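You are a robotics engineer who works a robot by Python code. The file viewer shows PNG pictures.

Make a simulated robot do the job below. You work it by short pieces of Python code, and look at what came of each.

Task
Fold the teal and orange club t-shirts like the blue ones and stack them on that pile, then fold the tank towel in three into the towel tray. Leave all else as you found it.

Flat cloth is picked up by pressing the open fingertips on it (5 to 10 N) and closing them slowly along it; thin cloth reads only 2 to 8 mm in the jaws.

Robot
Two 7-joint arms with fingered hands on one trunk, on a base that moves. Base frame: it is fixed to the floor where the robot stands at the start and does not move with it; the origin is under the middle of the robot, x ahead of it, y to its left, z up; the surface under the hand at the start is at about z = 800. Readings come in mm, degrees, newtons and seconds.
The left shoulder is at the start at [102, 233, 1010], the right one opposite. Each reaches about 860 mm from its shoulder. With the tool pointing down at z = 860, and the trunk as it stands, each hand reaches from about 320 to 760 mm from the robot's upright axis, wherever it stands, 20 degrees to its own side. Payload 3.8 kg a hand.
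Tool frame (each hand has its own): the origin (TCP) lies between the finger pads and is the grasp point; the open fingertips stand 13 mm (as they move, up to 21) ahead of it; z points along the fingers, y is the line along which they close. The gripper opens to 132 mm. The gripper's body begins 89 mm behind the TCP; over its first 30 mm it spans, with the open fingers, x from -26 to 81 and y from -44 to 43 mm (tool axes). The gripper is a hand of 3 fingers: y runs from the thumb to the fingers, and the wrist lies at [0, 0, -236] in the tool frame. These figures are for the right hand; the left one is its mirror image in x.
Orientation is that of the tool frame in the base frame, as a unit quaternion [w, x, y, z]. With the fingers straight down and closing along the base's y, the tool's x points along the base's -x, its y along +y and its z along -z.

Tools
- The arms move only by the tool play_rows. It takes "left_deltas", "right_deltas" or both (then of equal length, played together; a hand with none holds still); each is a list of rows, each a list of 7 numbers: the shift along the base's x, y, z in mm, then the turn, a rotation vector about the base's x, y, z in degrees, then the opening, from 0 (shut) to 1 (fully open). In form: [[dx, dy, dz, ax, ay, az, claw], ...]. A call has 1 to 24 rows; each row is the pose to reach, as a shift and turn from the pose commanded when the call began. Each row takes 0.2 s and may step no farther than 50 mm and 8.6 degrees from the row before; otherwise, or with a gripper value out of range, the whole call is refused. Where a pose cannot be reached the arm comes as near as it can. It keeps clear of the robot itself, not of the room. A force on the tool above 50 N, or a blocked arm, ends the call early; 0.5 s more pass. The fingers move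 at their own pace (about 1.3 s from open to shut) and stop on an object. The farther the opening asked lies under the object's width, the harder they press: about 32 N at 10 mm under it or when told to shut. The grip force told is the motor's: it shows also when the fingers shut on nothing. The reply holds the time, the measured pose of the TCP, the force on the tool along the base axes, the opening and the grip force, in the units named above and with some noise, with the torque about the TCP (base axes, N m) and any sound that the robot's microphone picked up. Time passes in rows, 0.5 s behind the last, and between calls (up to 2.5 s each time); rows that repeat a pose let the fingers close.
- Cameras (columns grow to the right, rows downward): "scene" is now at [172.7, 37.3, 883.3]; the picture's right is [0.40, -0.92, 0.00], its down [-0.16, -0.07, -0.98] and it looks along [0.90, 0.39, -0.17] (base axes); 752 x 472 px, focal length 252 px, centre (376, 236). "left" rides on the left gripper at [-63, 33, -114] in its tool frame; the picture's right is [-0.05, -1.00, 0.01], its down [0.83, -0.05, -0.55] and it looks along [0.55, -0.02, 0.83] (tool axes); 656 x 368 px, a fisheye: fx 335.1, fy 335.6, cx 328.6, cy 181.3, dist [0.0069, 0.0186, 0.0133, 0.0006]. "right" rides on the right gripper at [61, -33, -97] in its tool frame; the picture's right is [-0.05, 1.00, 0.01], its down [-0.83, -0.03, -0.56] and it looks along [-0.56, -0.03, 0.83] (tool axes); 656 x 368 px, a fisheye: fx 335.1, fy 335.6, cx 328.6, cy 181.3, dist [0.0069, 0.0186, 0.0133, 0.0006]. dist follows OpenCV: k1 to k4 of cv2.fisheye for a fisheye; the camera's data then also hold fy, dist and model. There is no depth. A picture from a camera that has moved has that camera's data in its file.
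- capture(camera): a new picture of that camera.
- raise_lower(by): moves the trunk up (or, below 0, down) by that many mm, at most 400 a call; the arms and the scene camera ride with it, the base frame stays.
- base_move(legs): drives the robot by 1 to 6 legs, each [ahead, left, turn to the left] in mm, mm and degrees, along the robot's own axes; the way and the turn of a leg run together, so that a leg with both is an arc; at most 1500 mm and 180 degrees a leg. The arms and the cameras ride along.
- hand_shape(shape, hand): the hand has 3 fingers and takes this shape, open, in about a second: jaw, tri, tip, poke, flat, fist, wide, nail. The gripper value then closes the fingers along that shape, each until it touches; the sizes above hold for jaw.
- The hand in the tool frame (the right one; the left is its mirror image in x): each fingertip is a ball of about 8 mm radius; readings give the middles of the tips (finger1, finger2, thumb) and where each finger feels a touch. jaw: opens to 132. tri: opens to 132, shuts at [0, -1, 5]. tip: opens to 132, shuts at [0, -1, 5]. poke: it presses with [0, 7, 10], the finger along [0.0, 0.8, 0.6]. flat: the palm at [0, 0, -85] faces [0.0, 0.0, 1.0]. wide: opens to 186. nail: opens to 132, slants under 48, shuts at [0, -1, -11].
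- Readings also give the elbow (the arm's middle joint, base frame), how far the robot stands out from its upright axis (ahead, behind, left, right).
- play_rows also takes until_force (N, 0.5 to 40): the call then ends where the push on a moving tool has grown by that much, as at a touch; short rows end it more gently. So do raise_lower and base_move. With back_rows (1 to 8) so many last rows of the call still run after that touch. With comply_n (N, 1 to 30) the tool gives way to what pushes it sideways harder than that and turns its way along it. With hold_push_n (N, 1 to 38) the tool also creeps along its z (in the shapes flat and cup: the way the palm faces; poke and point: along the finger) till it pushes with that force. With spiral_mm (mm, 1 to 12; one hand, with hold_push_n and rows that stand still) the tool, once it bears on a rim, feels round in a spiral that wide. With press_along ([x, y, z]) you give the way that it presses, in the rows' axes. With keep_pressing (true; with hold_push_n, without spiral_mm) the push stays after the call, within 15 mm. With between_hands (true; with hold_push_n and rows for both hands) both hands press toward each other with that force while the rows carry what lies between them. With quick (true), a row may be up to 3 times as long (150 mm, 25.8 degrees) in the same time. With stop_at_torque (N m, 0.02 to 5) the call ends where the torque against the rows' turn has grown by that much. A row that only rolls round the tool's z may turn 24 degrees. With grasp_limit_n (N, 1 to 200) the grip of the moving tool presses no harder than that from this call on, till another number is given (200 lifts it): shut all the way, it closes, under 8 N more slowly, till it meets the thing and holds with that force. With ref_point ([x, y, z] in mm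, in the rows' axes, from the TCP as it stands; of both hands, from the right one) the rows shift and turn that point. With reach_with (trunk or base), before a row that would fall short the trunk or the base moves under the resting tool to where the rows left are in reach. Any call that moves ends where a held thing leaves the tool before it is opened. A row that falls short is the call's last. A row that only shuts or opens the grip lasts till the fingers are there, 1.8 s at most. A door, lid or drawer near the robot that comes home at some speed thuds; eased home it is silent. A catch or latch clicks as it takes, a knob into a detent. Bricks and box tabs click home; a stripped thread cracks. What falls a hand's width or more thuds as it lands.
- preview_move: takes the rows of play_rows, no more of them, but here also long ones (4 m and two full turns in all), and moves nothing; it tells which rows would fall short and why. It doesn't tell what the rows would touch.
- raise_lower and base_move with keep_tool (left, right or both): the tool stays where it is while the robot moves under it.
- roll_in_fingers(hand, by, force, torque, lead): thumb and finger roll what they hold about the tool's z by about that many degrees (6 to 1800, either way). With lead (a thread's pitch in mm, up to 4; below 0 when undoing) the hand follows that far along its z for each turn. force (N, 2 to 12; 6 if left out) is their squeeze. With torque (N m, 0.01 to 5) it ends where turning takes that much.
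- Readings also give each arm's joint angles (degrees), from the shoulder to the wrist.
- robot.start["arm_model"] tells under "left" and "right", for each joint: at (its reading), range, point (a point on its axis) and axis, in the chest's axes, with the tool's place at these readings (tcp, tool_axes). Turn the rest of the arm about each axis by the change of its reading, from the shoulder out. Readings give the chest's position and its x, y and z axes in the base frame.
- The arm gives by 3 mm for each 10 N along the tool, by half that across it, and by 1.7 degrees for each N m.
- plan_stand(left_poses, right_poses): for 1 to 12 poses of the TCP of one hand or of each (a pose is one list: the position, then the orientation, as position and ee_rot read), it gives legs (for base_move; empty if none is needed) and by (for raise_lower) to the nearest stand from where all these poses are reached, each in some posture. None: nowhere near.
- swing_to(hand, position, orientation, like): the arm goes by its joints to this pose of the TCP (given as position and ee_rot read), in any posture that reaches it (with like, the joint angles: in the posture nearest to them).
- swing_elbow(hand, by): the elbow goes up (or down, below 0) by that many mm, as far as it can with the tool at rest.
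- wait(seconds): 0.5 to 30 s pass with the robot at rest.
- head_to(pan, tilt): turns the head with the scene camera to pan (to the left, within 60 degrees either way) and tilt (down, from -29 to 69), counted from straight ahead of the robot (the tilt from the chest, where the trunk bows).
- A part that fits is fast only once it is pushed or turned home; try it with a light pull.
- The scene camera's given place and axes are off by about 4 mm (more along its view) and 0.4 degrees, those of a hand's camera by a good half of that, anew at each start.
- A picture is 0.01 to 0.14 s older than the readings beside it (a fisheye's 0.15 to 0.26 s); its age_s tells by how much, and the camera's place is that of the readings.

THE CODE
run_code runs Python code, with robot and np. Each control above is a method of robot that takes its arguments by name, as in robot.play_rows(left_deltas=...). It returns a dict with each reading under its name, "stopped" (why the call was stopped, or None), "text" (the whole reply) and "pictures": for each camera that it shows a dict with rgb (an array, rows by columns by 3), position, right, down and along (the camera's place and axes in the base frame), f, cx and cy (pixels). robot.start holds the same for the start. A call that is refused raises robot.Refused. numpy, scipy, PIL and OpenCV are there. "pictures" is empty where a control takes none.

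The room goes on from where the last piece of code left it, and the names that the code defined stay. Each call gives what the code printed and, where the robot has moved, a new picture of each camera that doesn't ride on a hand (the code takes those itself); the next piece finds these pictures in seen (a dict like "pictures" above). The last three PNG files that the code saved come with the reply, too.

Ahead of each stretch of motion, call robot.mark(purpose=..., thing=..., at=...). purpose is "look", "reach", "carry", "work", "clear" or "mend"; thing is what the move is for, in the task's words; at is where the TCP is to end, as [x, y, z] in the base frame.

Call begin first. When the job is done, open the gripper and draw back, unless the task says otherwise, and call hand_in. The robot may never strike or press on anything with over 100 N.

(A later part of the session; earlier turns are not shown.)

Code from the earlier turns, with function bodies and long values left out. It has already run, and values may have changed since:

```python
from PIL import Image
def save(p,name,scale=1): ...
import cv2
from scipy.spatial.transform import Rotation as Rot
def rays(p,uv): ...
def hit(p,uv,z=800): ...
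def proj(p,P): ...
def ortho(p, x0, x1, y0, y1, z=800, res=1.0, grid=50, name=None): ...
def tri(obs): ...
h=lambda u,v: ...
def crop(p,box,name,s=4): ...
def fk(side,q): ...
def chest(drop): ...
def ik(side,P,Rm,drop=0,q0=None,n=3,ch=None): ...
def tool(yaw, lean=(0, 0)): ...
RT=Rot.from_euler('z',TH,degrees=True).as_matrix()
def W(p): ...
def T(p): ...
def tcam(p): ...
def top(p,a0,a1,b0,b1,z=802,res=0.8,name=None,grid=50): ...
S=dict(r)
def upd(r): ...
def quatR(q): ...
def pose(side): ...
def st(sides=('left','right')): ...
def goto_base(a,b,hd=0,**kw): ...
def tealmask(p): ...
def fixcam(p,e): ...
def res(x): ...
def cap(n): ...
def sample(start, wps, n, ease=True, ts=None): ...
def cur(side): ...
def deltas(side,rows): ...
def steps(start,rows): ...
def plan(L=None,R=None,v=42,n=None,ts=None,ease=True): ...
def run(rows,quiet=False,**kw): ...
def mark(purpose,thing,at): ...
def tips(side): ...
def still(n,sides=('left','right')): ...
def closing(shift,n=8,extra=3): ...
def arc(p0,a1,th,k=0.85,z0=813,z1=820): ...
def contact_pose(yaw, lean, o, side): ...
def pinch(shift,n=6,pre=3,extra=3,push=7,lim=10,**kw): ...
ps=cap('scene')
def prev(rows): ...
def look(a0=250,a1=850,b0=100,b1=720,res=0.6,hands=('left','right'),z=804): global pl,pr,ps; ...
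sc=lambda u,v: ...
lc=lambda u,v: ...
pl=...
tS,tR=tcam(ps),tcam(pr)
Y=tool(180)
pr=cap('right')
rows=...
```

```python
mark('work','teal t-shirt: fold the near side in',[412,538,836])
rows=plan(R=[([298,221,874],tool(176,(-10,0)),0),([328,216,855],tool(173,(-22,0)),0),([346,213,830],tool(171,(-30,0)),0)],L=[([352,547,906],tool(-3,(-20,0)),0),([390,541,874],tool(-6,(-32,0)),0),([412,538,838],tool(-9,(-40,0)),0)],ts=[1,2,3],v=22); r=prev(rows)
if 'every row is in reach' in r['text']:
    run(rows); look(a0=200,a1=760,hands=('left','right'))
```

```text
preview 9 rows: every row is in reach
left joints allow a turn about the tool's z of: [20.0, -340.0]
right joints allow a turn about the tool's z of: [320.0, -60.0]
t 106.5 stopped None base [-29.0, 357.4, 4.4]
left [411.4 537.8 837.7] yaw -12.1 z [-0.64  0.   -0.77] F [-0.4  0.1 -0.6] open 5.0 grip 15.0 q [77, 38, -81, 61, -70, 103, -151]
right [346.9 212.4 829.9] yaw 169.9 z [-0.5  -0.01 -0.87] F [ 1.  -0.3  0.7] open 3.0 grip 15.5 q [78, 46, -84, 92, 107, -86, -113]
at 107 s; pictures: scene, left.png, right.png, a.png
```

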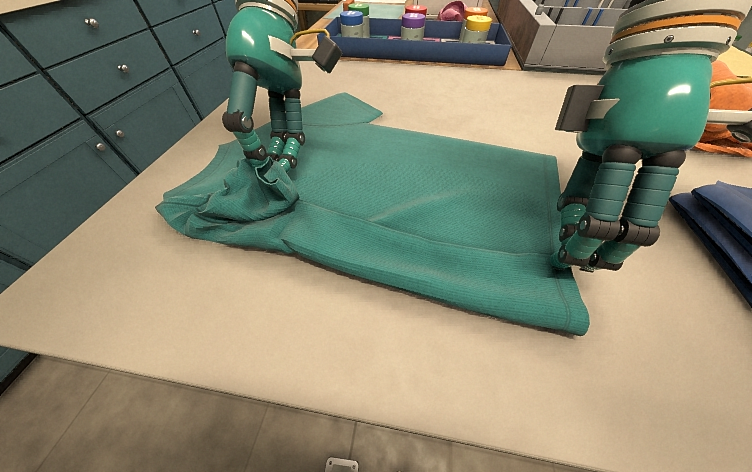

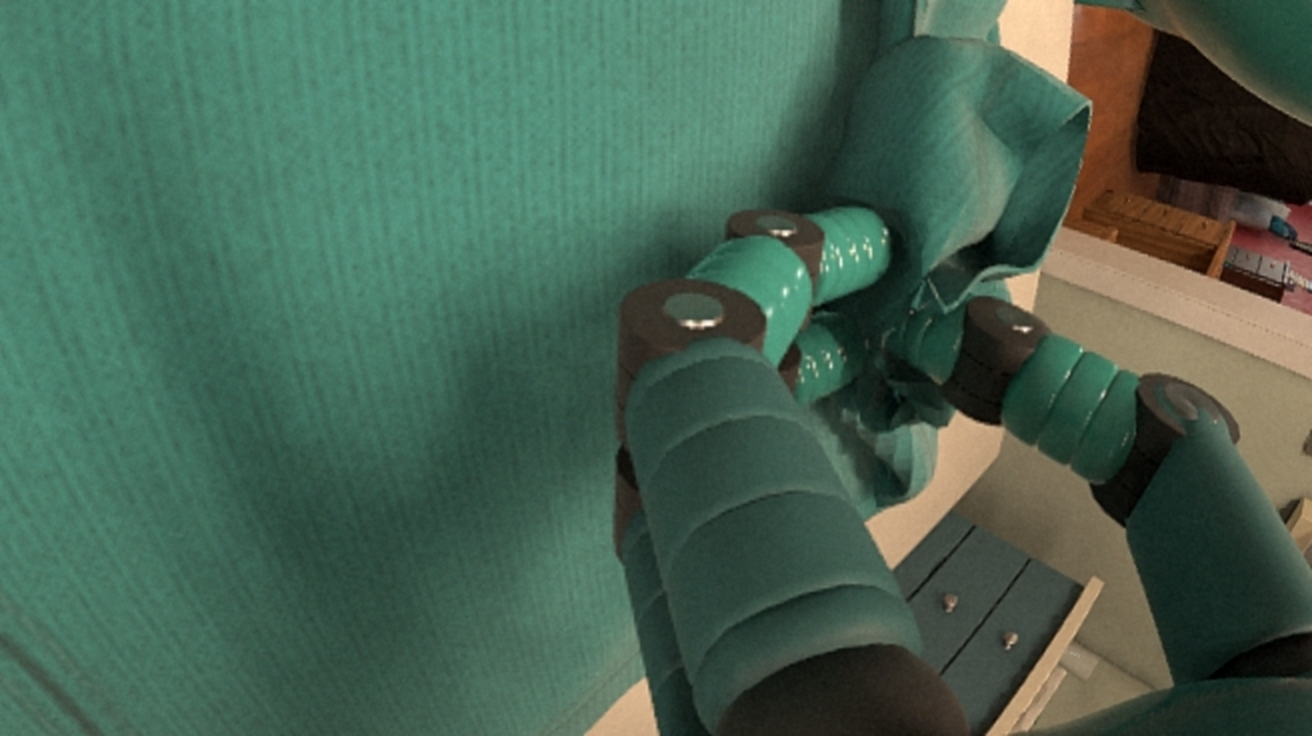

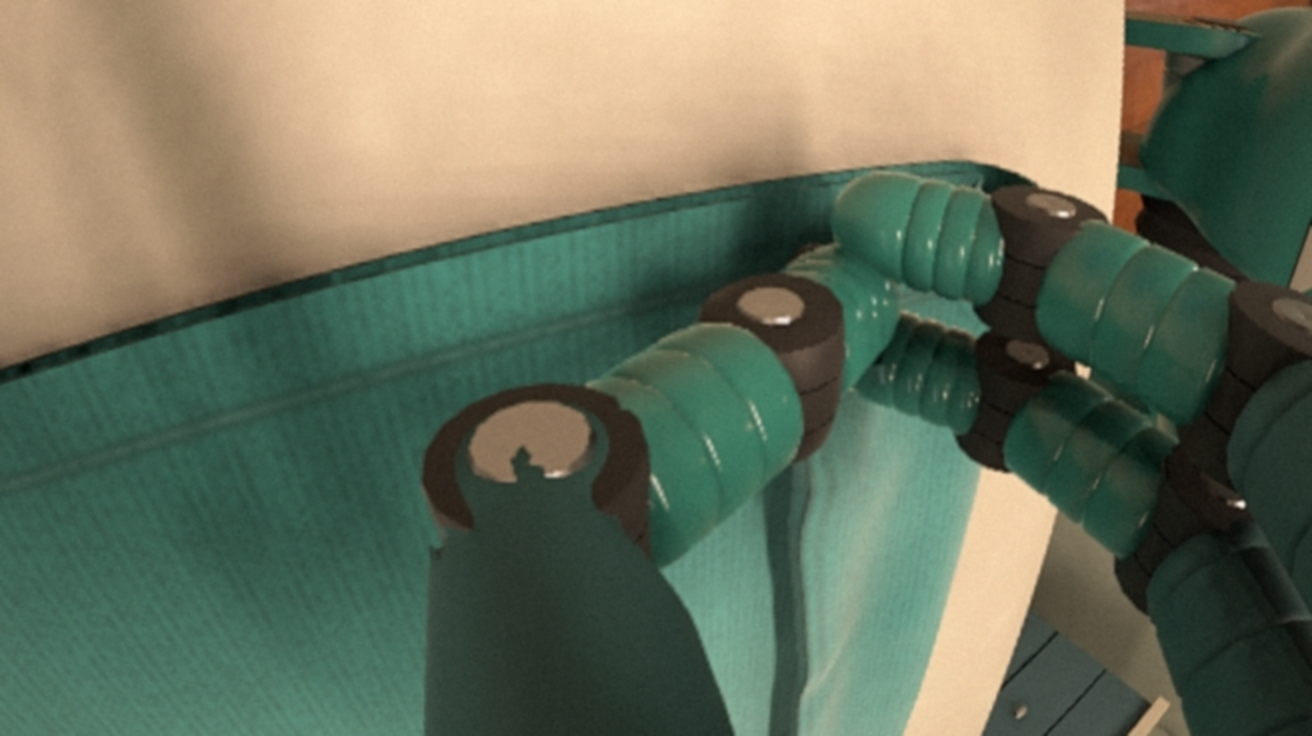

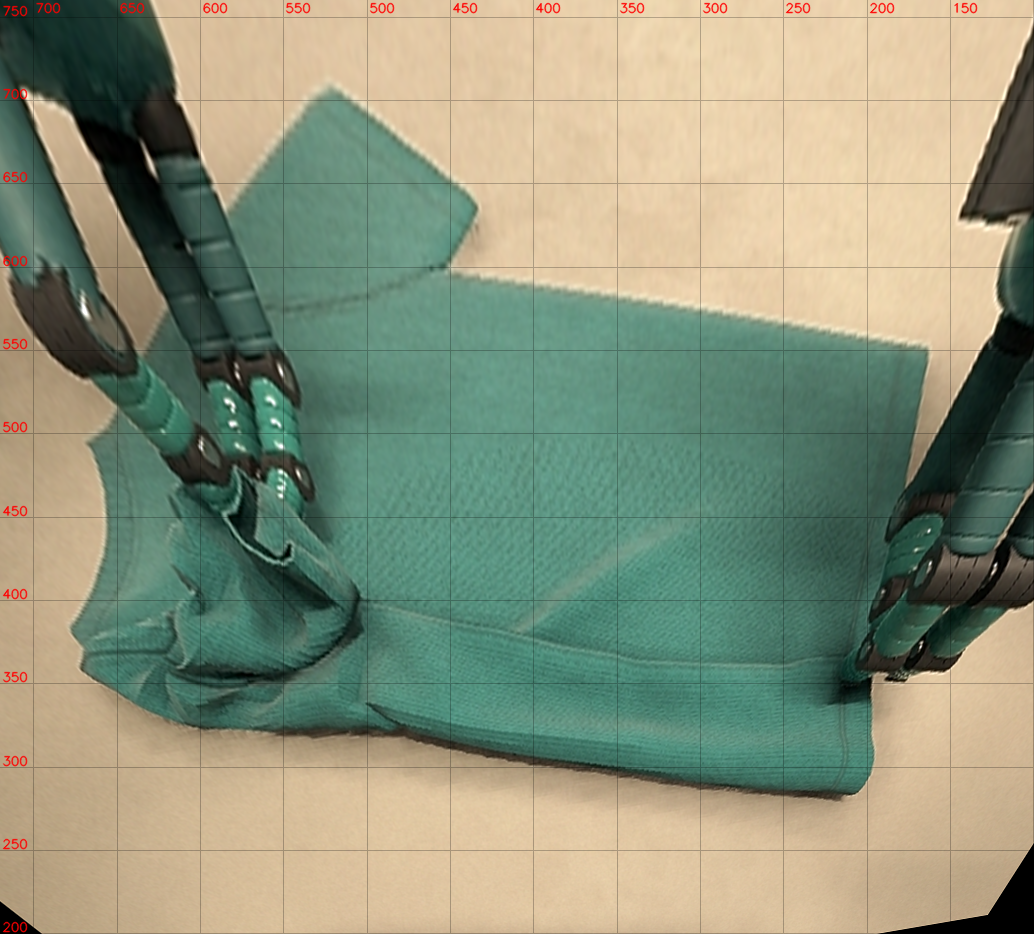

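```python
mark('work','teal t-shirt: draw the near sleeve out flat',[441,551,838])
YL=cur('left')[1]
rows=plan(L=[([426,545,838],YL,0),([441,551,838],YL,0),([441,551,838],YL,0)],R=[([352,212,830],tool(171,(-20,0)),22),([361,210,830],tool(171,(-10,0)),38),([375,206,868],tool(171,(-4,0)),38)],ts=[2,4,6],n=6,ease=False)
run(rows); look(a0=200,a1=760,hands=('left','right'))
```

```text
left joints allow a turn about the tool's z of: [10.0, -340.0]
right joints allow a turn about the tool's z of: [270.0, -70.0]
t 108.2 stopped None base [-29.0, 357.4, 4.4]
left [440.6 551.1 837.6] yaw -11.9 z [-0.64  0.   -0.77] F [-0.9 -0.2 -1.2] open 5.0 grip 14.9 q [79, 33, -81, 48, -71, 106, -159]
right [374.2 206.2 867.4] yaw 170.9 z [-0.07  0.01 -1.  ] F [-0.2 -0.7  0.5] open 38.2 grip 0.1 q [83, 57, -84, 115, 87, -75, -96]
at 108 s; pictures: scene, left.png, right.png, a.png
```

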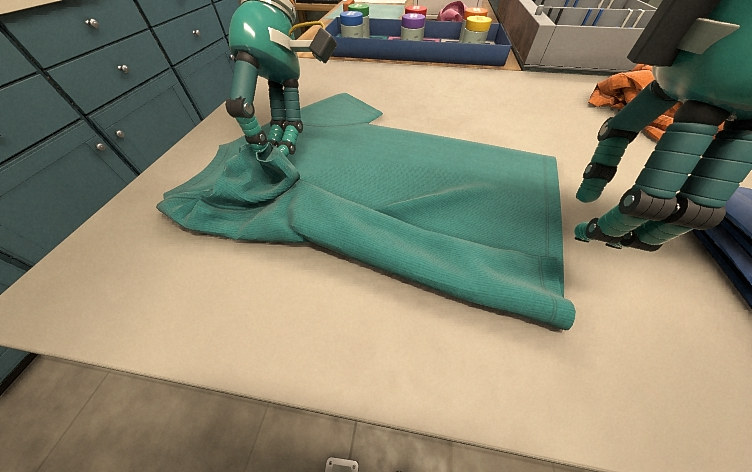

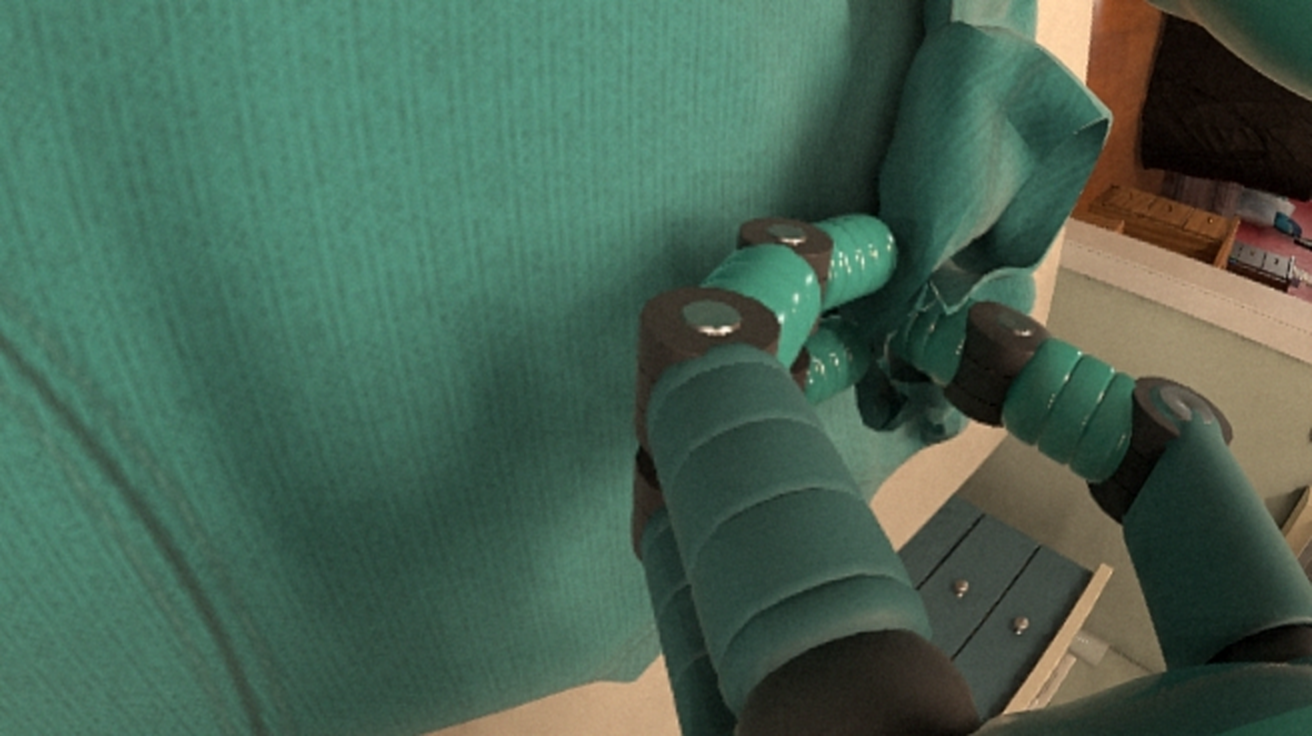

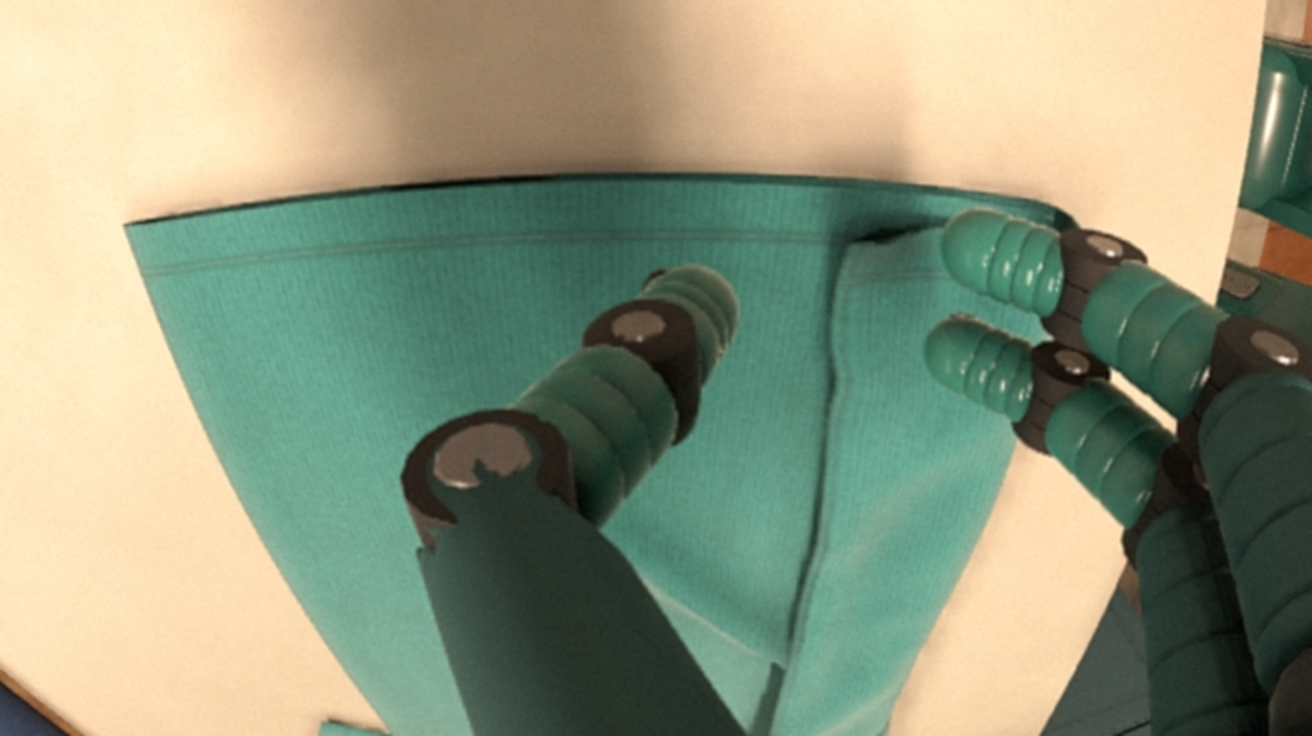

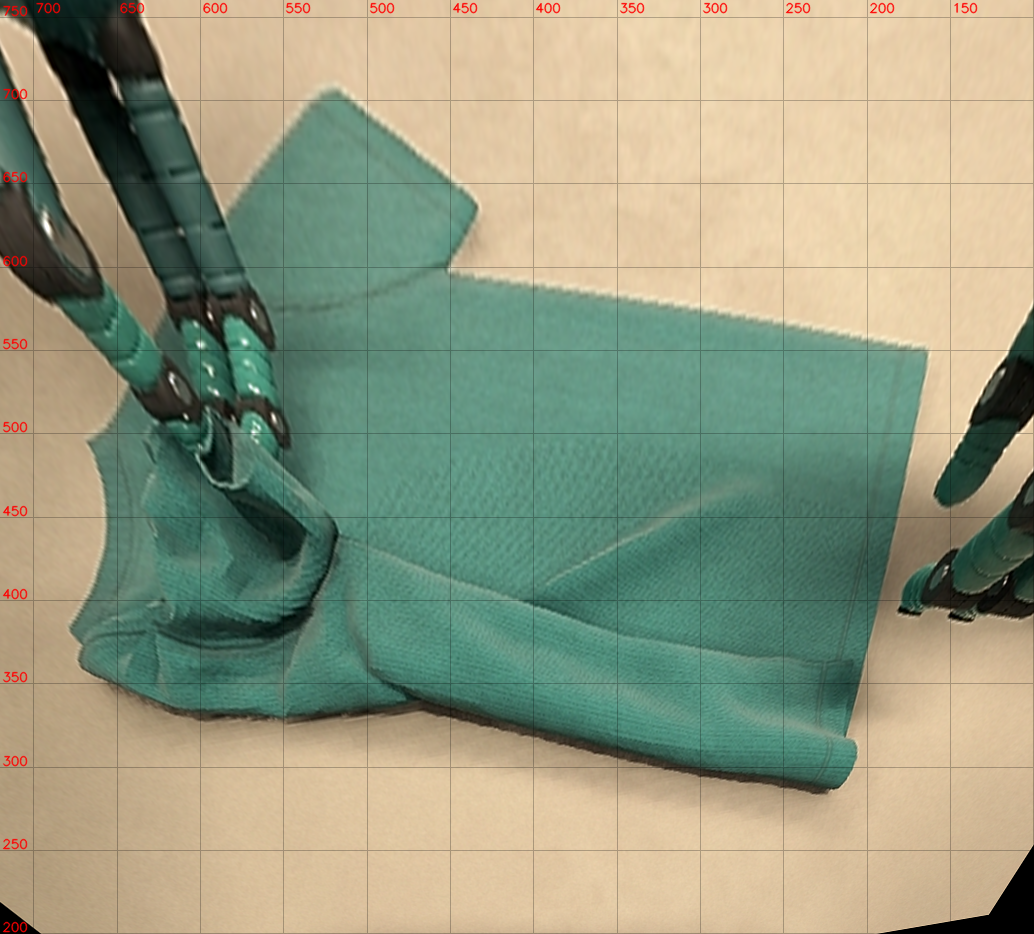

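```python
mark('clear','teal t-shirt: let go of the near sleeve',[500,545,900])
rows=plan(L=[([430,545,840],YL,0),([430,545,846],YL,42),([455,545,868],tool(-9,(-32,0)),46),([500,545,905],tool(5,(-10,0)),42)],ts=[2,5,7,11],n=11,ease=False)
run(rows); look(a0=200,a1=760,hands=('left',))
```

```text
left joints allow a turn about the tool's z of: [40.0, -320.0]
t 110.8 stopped None base [-29.0, 357.4, 4.4]
left [500.7 544.1 905.6] yaw 4.9 z [-0.17 -0.01 -0.99] F [-0.6  0.5 -0.2] open 41.8 grip 0.2 q [86, 50, -80, 78, -80, 87, -130]
at 111 s; pictures: scene, left.png, a.png
```

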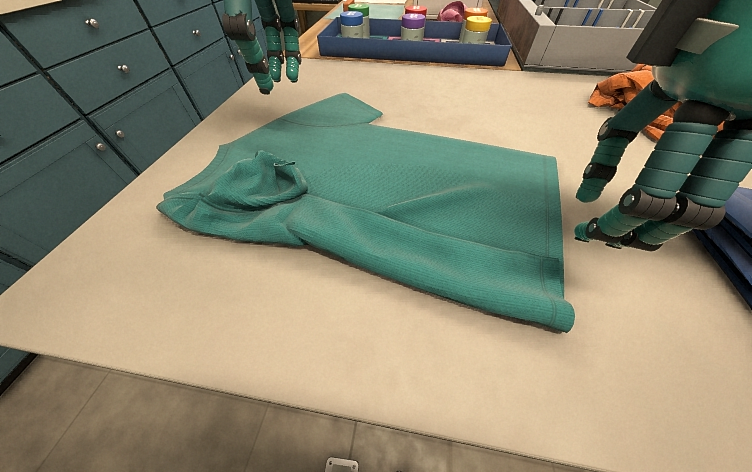

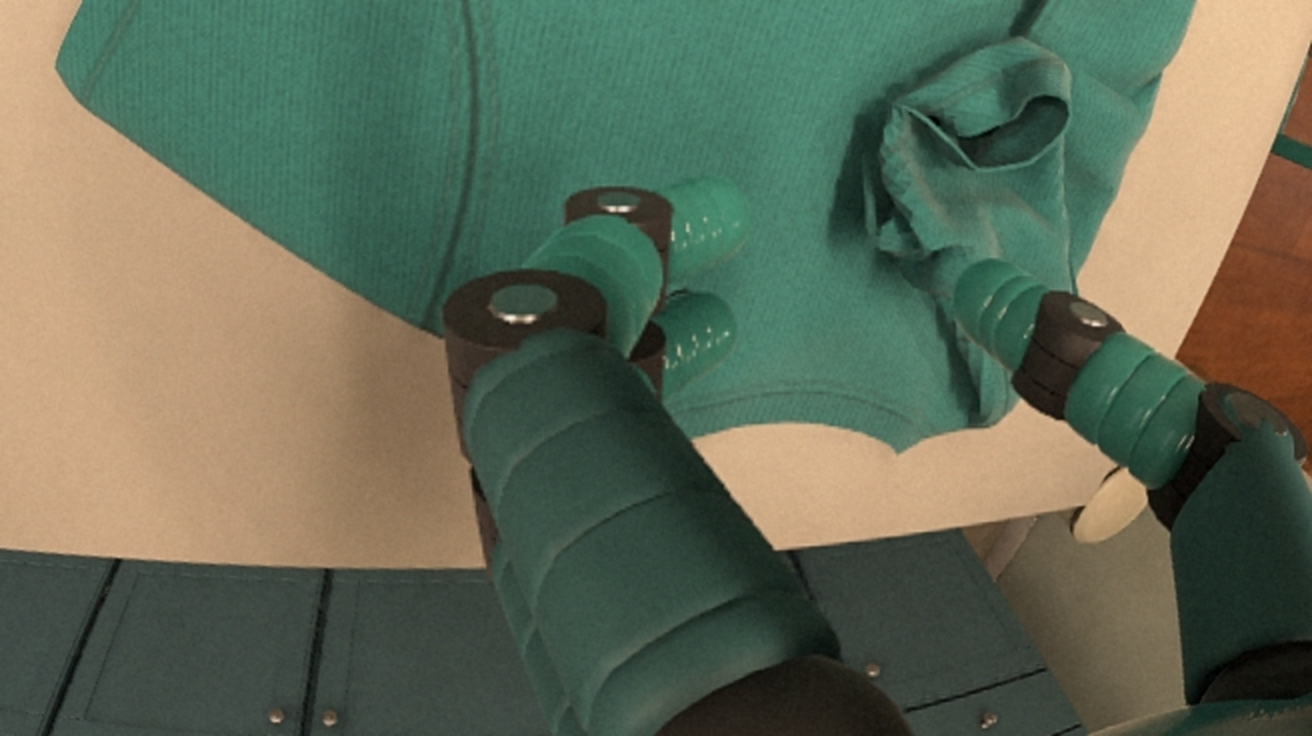

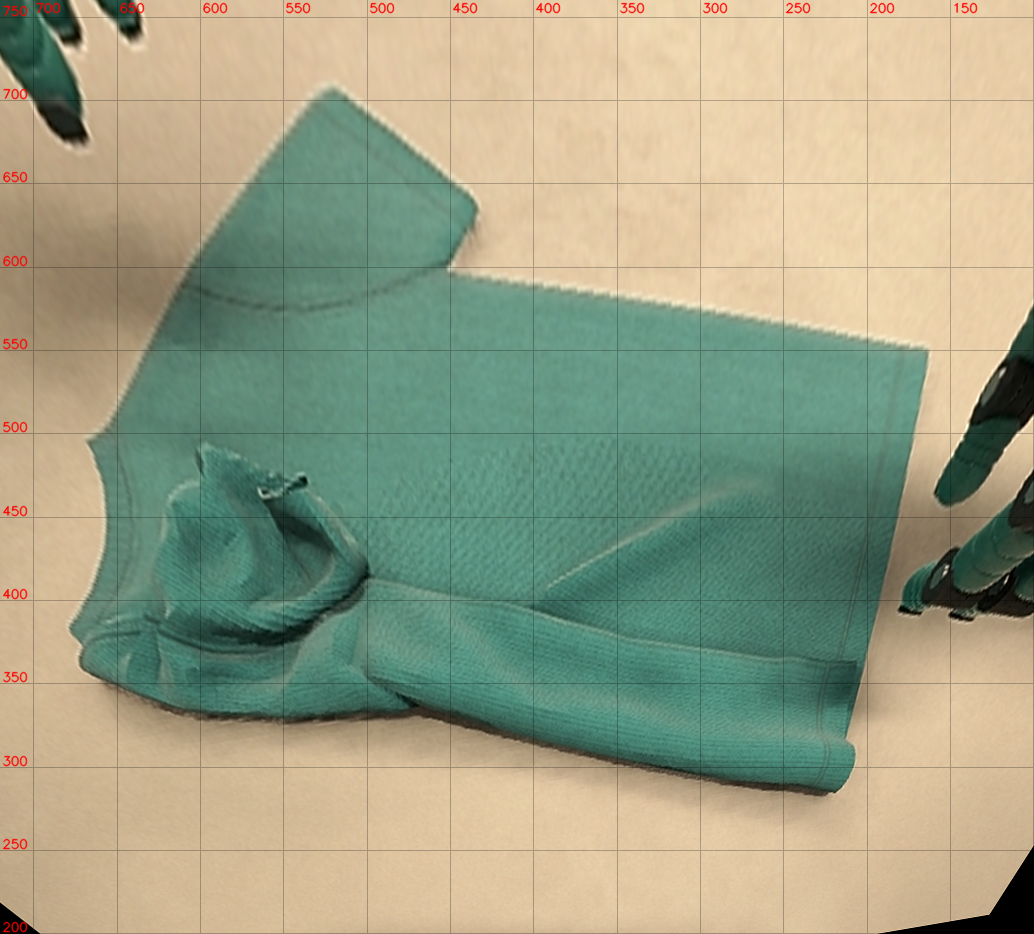

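```python
pr=cap('right'); im=np.array(Image.fromarray(pr['rgb']).resize((1312,736),Image.LANCZOS))
for a,c in ((192,(255,0,0)),(150,(255,255,0)),(110,(0,0,255)),(70,(255,0,255))):
    P=np.array([[a,b,790] for b in np.linspace(200,520,17)]); uv=(proj(tcam(pr),P)*2+0.5).astype(np.int32)
    cv2.polylines(im,[uv],False,c,1); cv2.circle(im,tuple(map(int,uv[8])),4,c,-1)
Image.fromarray(im).save('a.png'); print(tcam(pr)['position'])
print(tri([(tcam(ps),(262,151)),(tcam(pl),h(915,245))]))
```

```text
[399.36014509 139.58826793 967.07761779]
(array([441.9, 556.9, 840.3]), [0.8, 0.8])
at 111 s; pictures: a.png
```

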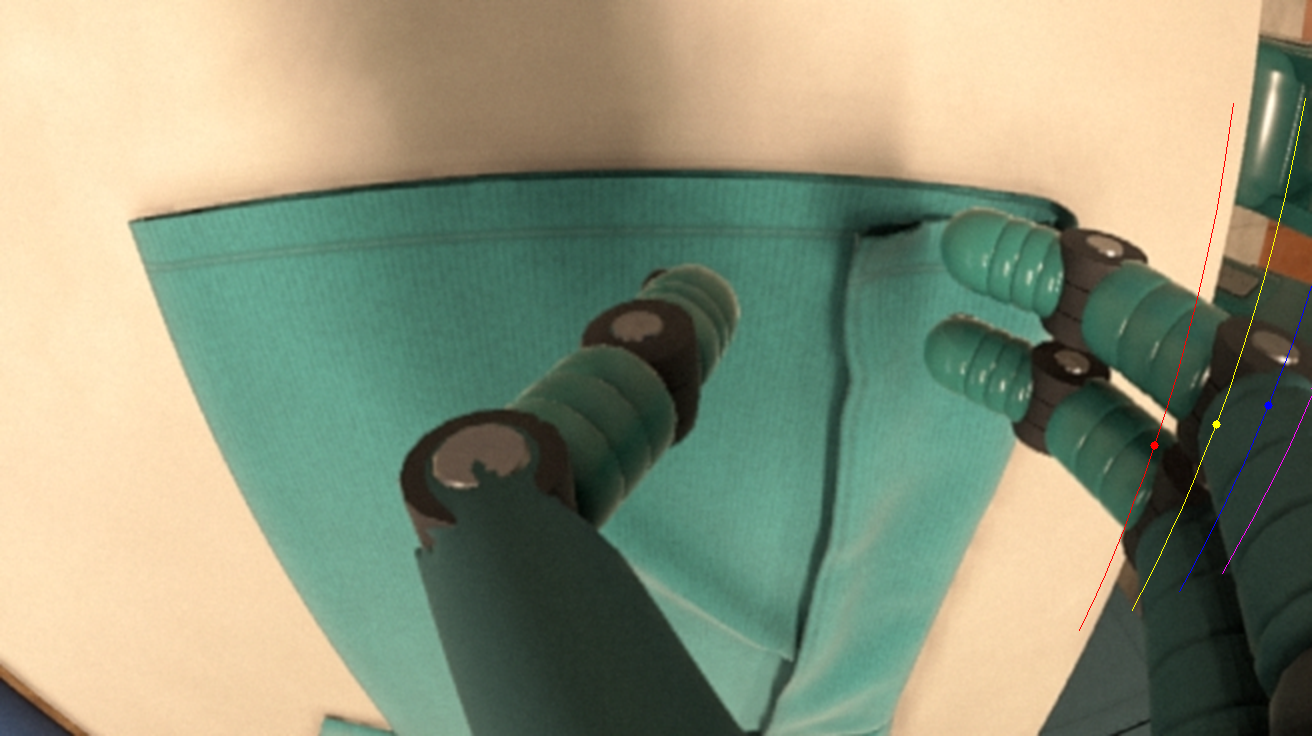

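```python
print(tcam(ps)['position'])
tS=tcam(ps); print(hit(tS,[(345,93),(382,114),(369,124),(556,157),(219,146)],803).round(1))
top(ps,560,740,400,620,z=803.5,res=0.25,name='a.png',grid=25)
top(pl,560,740,400,620,z=803.5,res=0.25,name='b.png',grid=25)
for drop in (120,140,160,180):
    print(drop,[(x,round(ik('left',[x,163,815],tool(5),drop,q0=S['left_joint angles'],n=1)[0],1)) for x in (690,700,710,720)])
print(robot.plan_stand(left_poses=[[*map(float,W([702,520,815])),*map(float,np.roll(Rot.from_matrix(RT@tool(5)).as_quat(),1))]])['text'])
```

```text
[ 190.7699789   368.97926921 1025.80855363]
[[707.2 520.2 803. ]
 [635.6 434.2 803. ]
 [597.6 450.7 803. ]
 [551.5 160.9 803. ]
 [494.  667.5 803. ]]
120 [(690, np.float64(0.0)), (700, np.float64(1.9)), (710, np.float64(9.7)), (720, np.float64(17.5))]
140 [(690, np.float64(0.0)), (700, np.float64(0.0)), (710, np.float64(2.9)), (720, np.float64(10.7))]
160 [(690, np.float64(0.0)), (700, np.float64(0.0)), (710, np.float64(0.0)), (720, np.float64(4.6))]
180 [(690, np.float64(0.0)), (700, np.float64(0.0)), (710, np.float64(0.0)), (720, np.float64(0.0))]
legs: [[75.0, 0.0, 0.0], [0.0, 0.0, -15.0]]
by: -100.0
at 111 s; pictures: scene, a.png, b.png
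```

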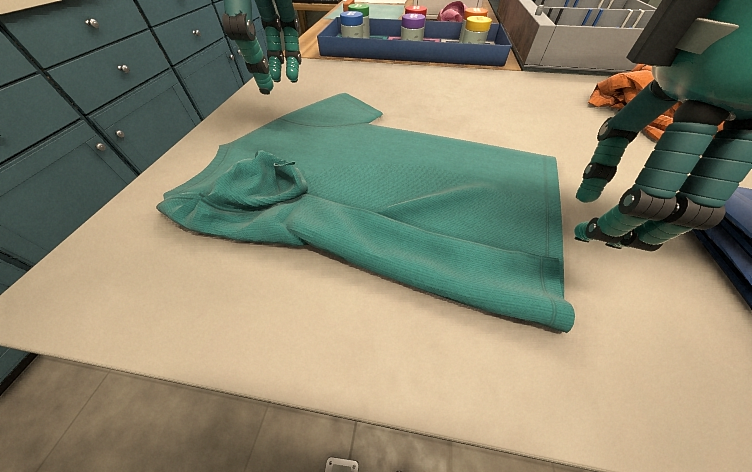

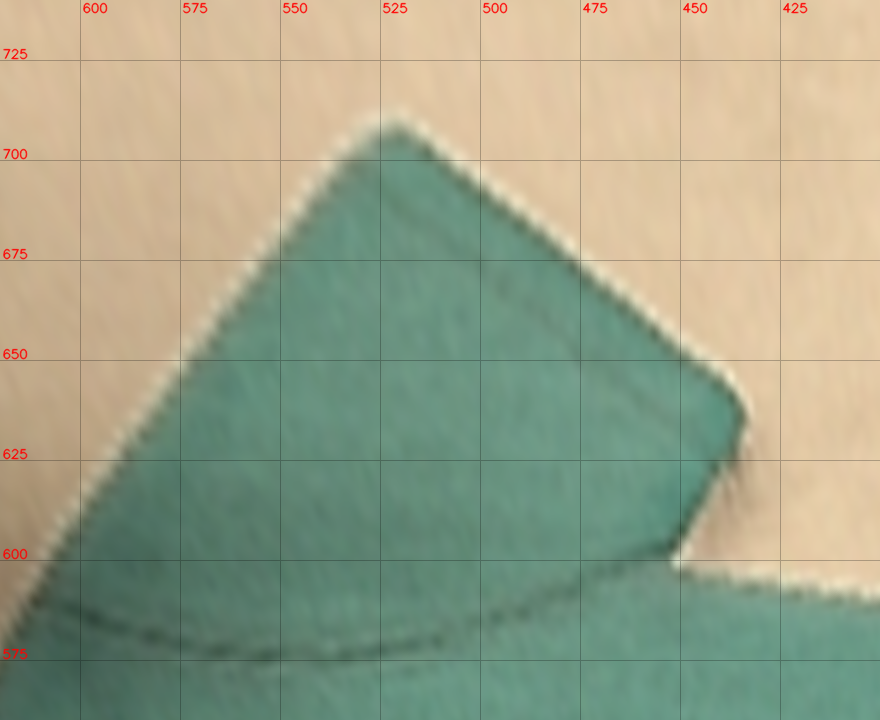

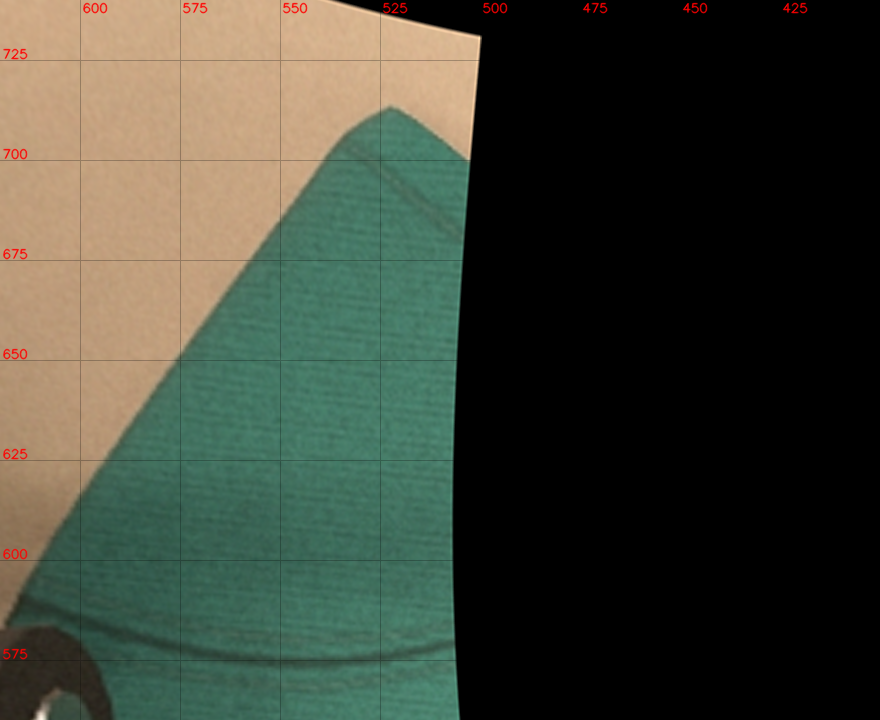

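```python
mark('work','teal t-shirt: pat the near sleeve flat',[428,552,822])
rows=plan(L=[([432,552,868],tool(3),28),([430,552,822],tool(3),28),([430,552,822],tool(3),28),([436,551,865],tool(3),28),([520,540,900],tool(3),26)],R=[([420,198,885],tool(171),30),([470,190,890],tool(171),26),([490,188,890],tool(171),26),([520,186,890],tool(171),26),([535,185,890],tool(171),26)],ts=[4,7,8,10,14],n=14,ease=False)
run(rows); look(a0=200,a1=760,hands=('left',))
```

```text
left joints allow a turn about the tool's z of: [40.0, -300.0]
right joints allow a turn about the tool's z of: [290.0, -50.0]
t 114.1 stopped None base [-29.0, 357.4, 4.4]
left [520.1 540.8 900.2] yaw 3.2 z [-0.01  0.   -1.  ] F [-0.1  0.  -0.6] open 25.3 grip 0.1 q [86, 52, -80, 84, -88, 80, -126]
right [535.8 184.4 890.1] yaw 170.7 z [ 0. -0. -1.] F [-0.6 -0.8  0.6] open 25.8 grip 0.2 q [87, 47, -82, 79, 91, -79, -121]
at 114 s; pictures: scene, left.png, a.png
```

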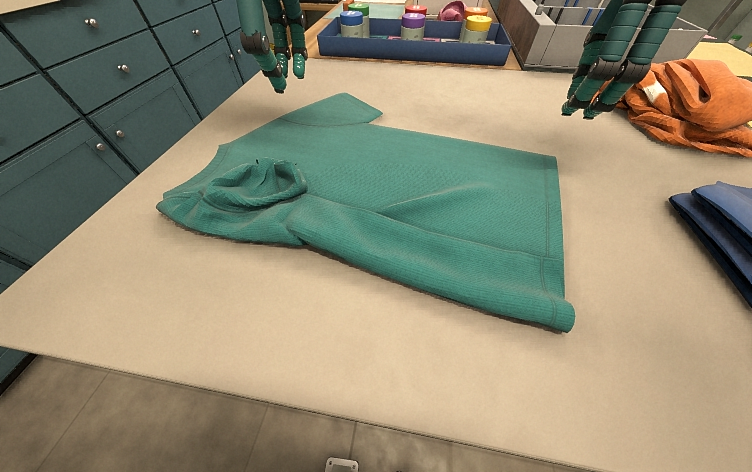

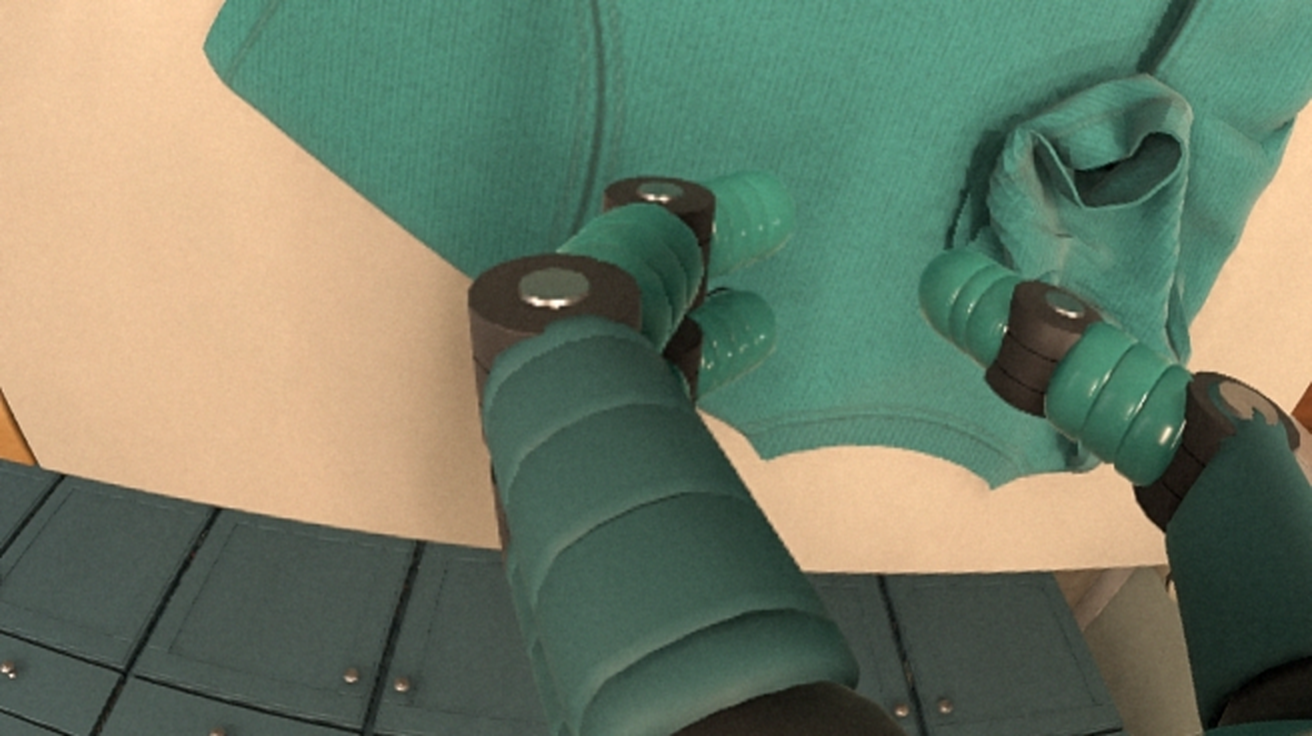

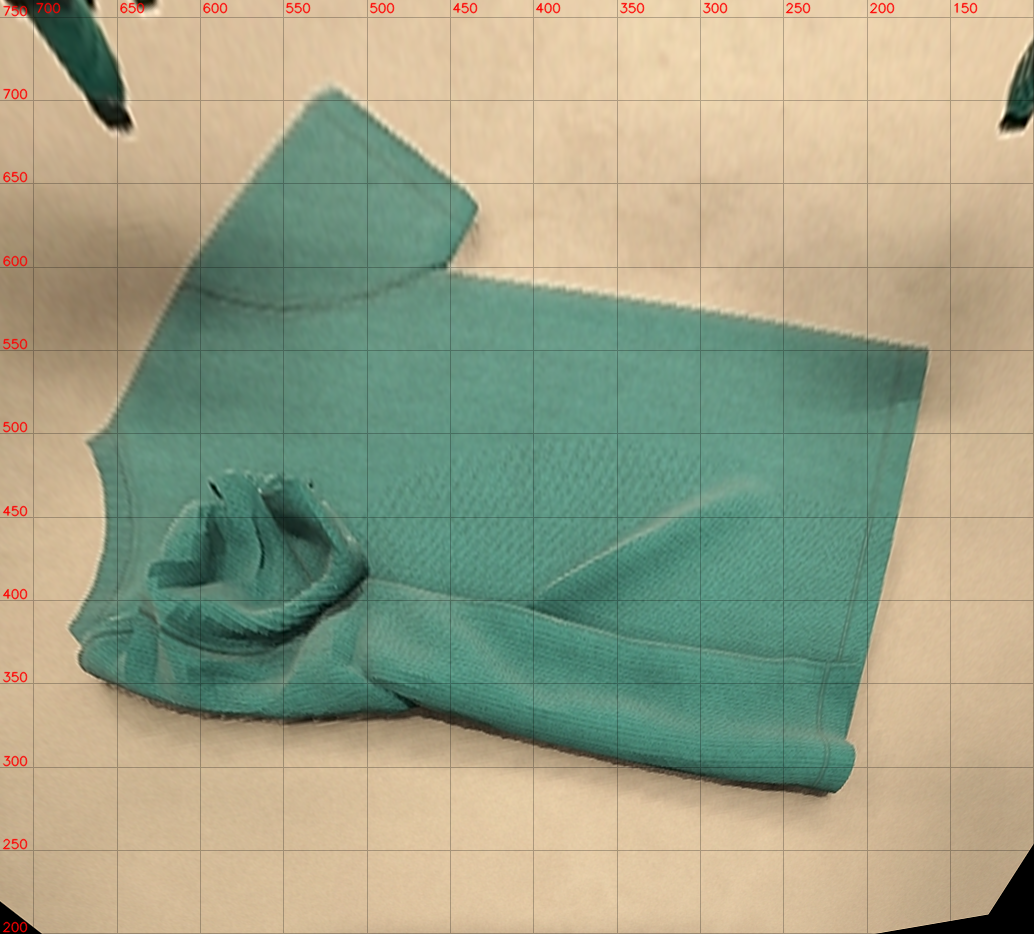

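```python
mark('reach','teal t-shirt: far sleeve tip and far hem corner',[701,522,818])
upd(robot.head_to(pan=5,tilt=14))
r=upd(robot.raise_lower(by=-155,keep_tool='both')); st(); print(S['trunk travel left (down, up)'],S['chest position'])
rows=plan(L=[([660,526,870],tool(3),24),([700,522,835],tool(3),24)],R=[([547,184,865],tool(171),24),([552,184,835],tool(171),24)],v=35); r=prev(rows)
if 'every row is in reach' in r['text']:
    run(rows); ps=cap('scene'); pl=cap('left'); pr=cap('right'); print(tcam(ps)['position'])
    def tipview(side,p,name,half=60,z=803.5):
        c=pose(side)[0]; a0,a1,b0,b1=c[0]-half,c[0]+half,c[1]-half,c[1]+half; res=half/350
        im=top(p,a0,a1,b0,b1,z=z,res=res,grid=20)
        for t in tips(side): cv2.circle(im,(int((b1-t[1])/res),int((a1-t[0])/res)),int(8/res),(255,0,0),1)
        if name: Image.fromarray(im).save(name)
        return im
    Image.fromarray(np.hstack([tipview('left',pl,None)[:700,:700],tipview('right',pr,None)[:700,:700]])).save('a.png')
```

```text
t 118.5 stopped None base [-29.0, 357.4, 4.4]
left [519.9 540.8 900.5] yaw 3.2 z [-0.01  0.01 -1.  ] F [-0.5  0.4 -0.4] open 25.3 grip 0.0 q [117, 69, -65, 102, -79, 100, -116]
right [535.1 184.9 891. ] yaw 170.8 z [ 0.01 -0.01 -1.  ] F [-0.3 -0.6  0.7] open 25.8 grip 0.1 q [118, 66, -68, 99, 99, -98, -110]
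[-324.0, 157.0] [23.7, 358.5, 1025.5]
preview 7 rows: every row is in reach
left joints allow a turn about the tool's z of: [20.0, -320.0]
right joints allow a turn about the tool's z of: [280.0, -60.0]
t 120.2 stopped None base [-29.0, 357.4, 4.4]
left [699.8 521.9 834.7] yaw 3.0 z [-0. -0. -1.] F [-0.3 -0.4 -0.3] open 25.0 grip 0.0 q [119, 38, -71, 38, -91, 95, -151]
right [552.4 183.6 834.4] yaw 171.2 z [-0. -0. -1.] F [-0.2 -0.8  0.8] open 23.4 grip 0.1 q [113, 63, -70, 96, 95, -93, -113]
[193.54953423 363.63759053 900.08034527]
at 120 s; pictures: scene, a.png
```

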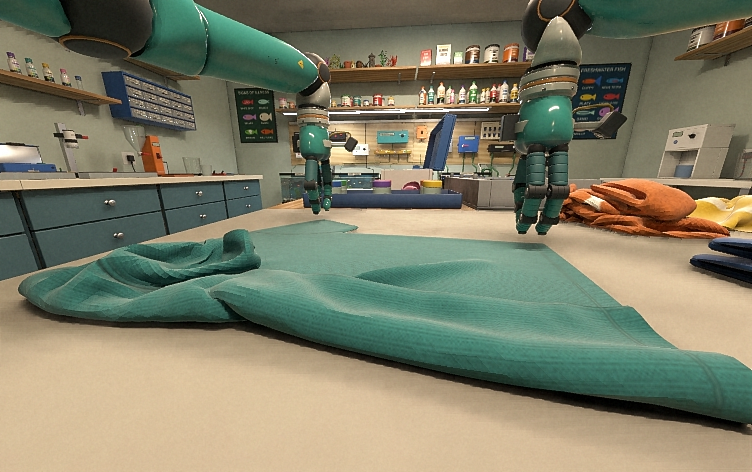

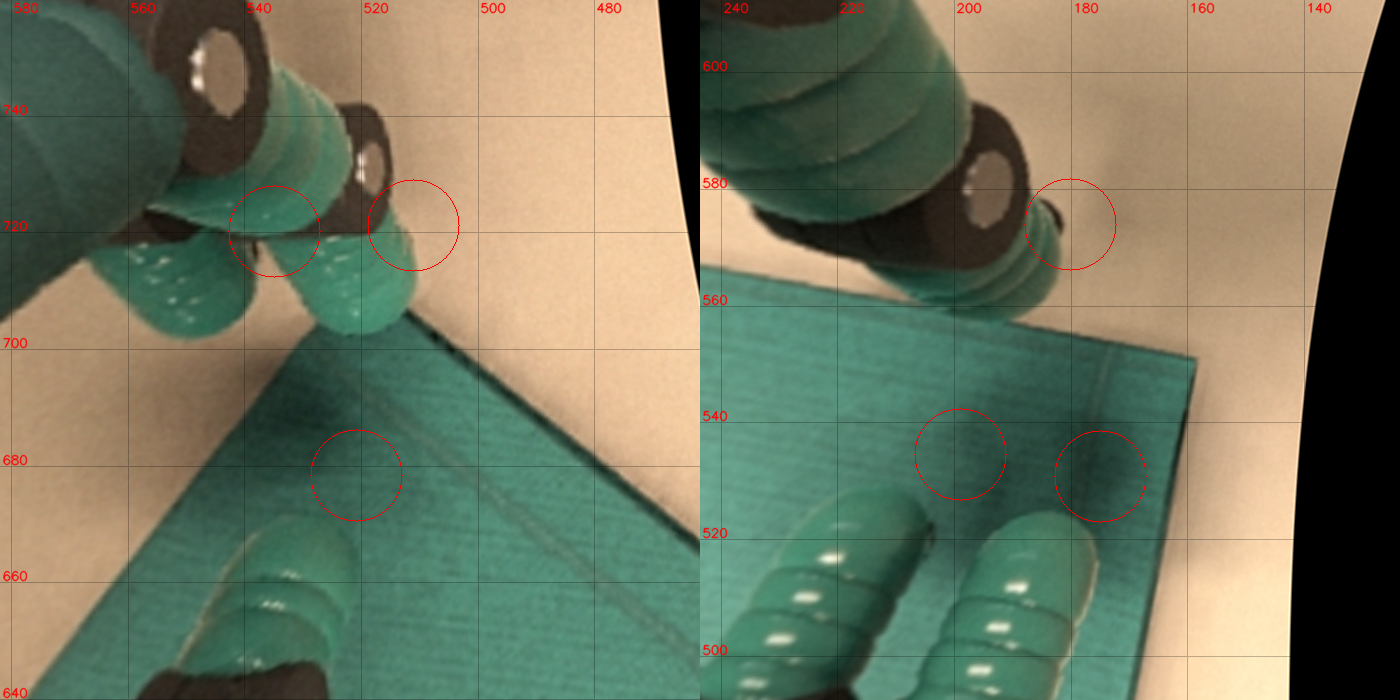

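```python
run(plan(L=[([697,518,818],tool(3),24)],R=[([549,184,818],tool(171),24)],n=3),quiet=True)
pinch({'left':[-6,0,0],'right':[-6,1,0]},n=6,pre=3,lim=15,push=7)
pl=cap('left'); pr=cap('right'); save(pl,'left.png',2); save(pr,'right.png',2)
```

```text
left joints allow a turn about the tool's z of: [20.0, -320.0]
right joints allow a turn about the tool's z of: [280.0, -60.0]
left joints allow a turn about the tool's z of: [20.0, -320.0]
right joints allow a turn about the tool's z of: [280.0, -60.0]
t 124.2 stopped None base [-29.0, 357.4, 4.4]
left [690.  517.8 813.7] yaw 2.8 z [ 0.  0. -1.] F [-1.2 -0.4  4.2] open 0.0 grip 15.2 q [116, 41, -71, 46, -92, 93, -146]
right [542.8 186.  815.1] yaw 171.1 z [ 0.  0. -1.] F [-1.4 -0.2  7.2] open 0.0 grip 15.3 q [111, 64, -72, 99, 94, -90, -111]
left [[-12.0, 1.5, 3.7], [12.1, -0.3, 5.1], [0.5, -1.3, 2.2]]
right [[12.3, 6.9, 5.1], [-11.4, 3.1, 5.3], [0.4, -3.9, 3.4]]
at 124 s; pictures: scene, left.png, right.png
```

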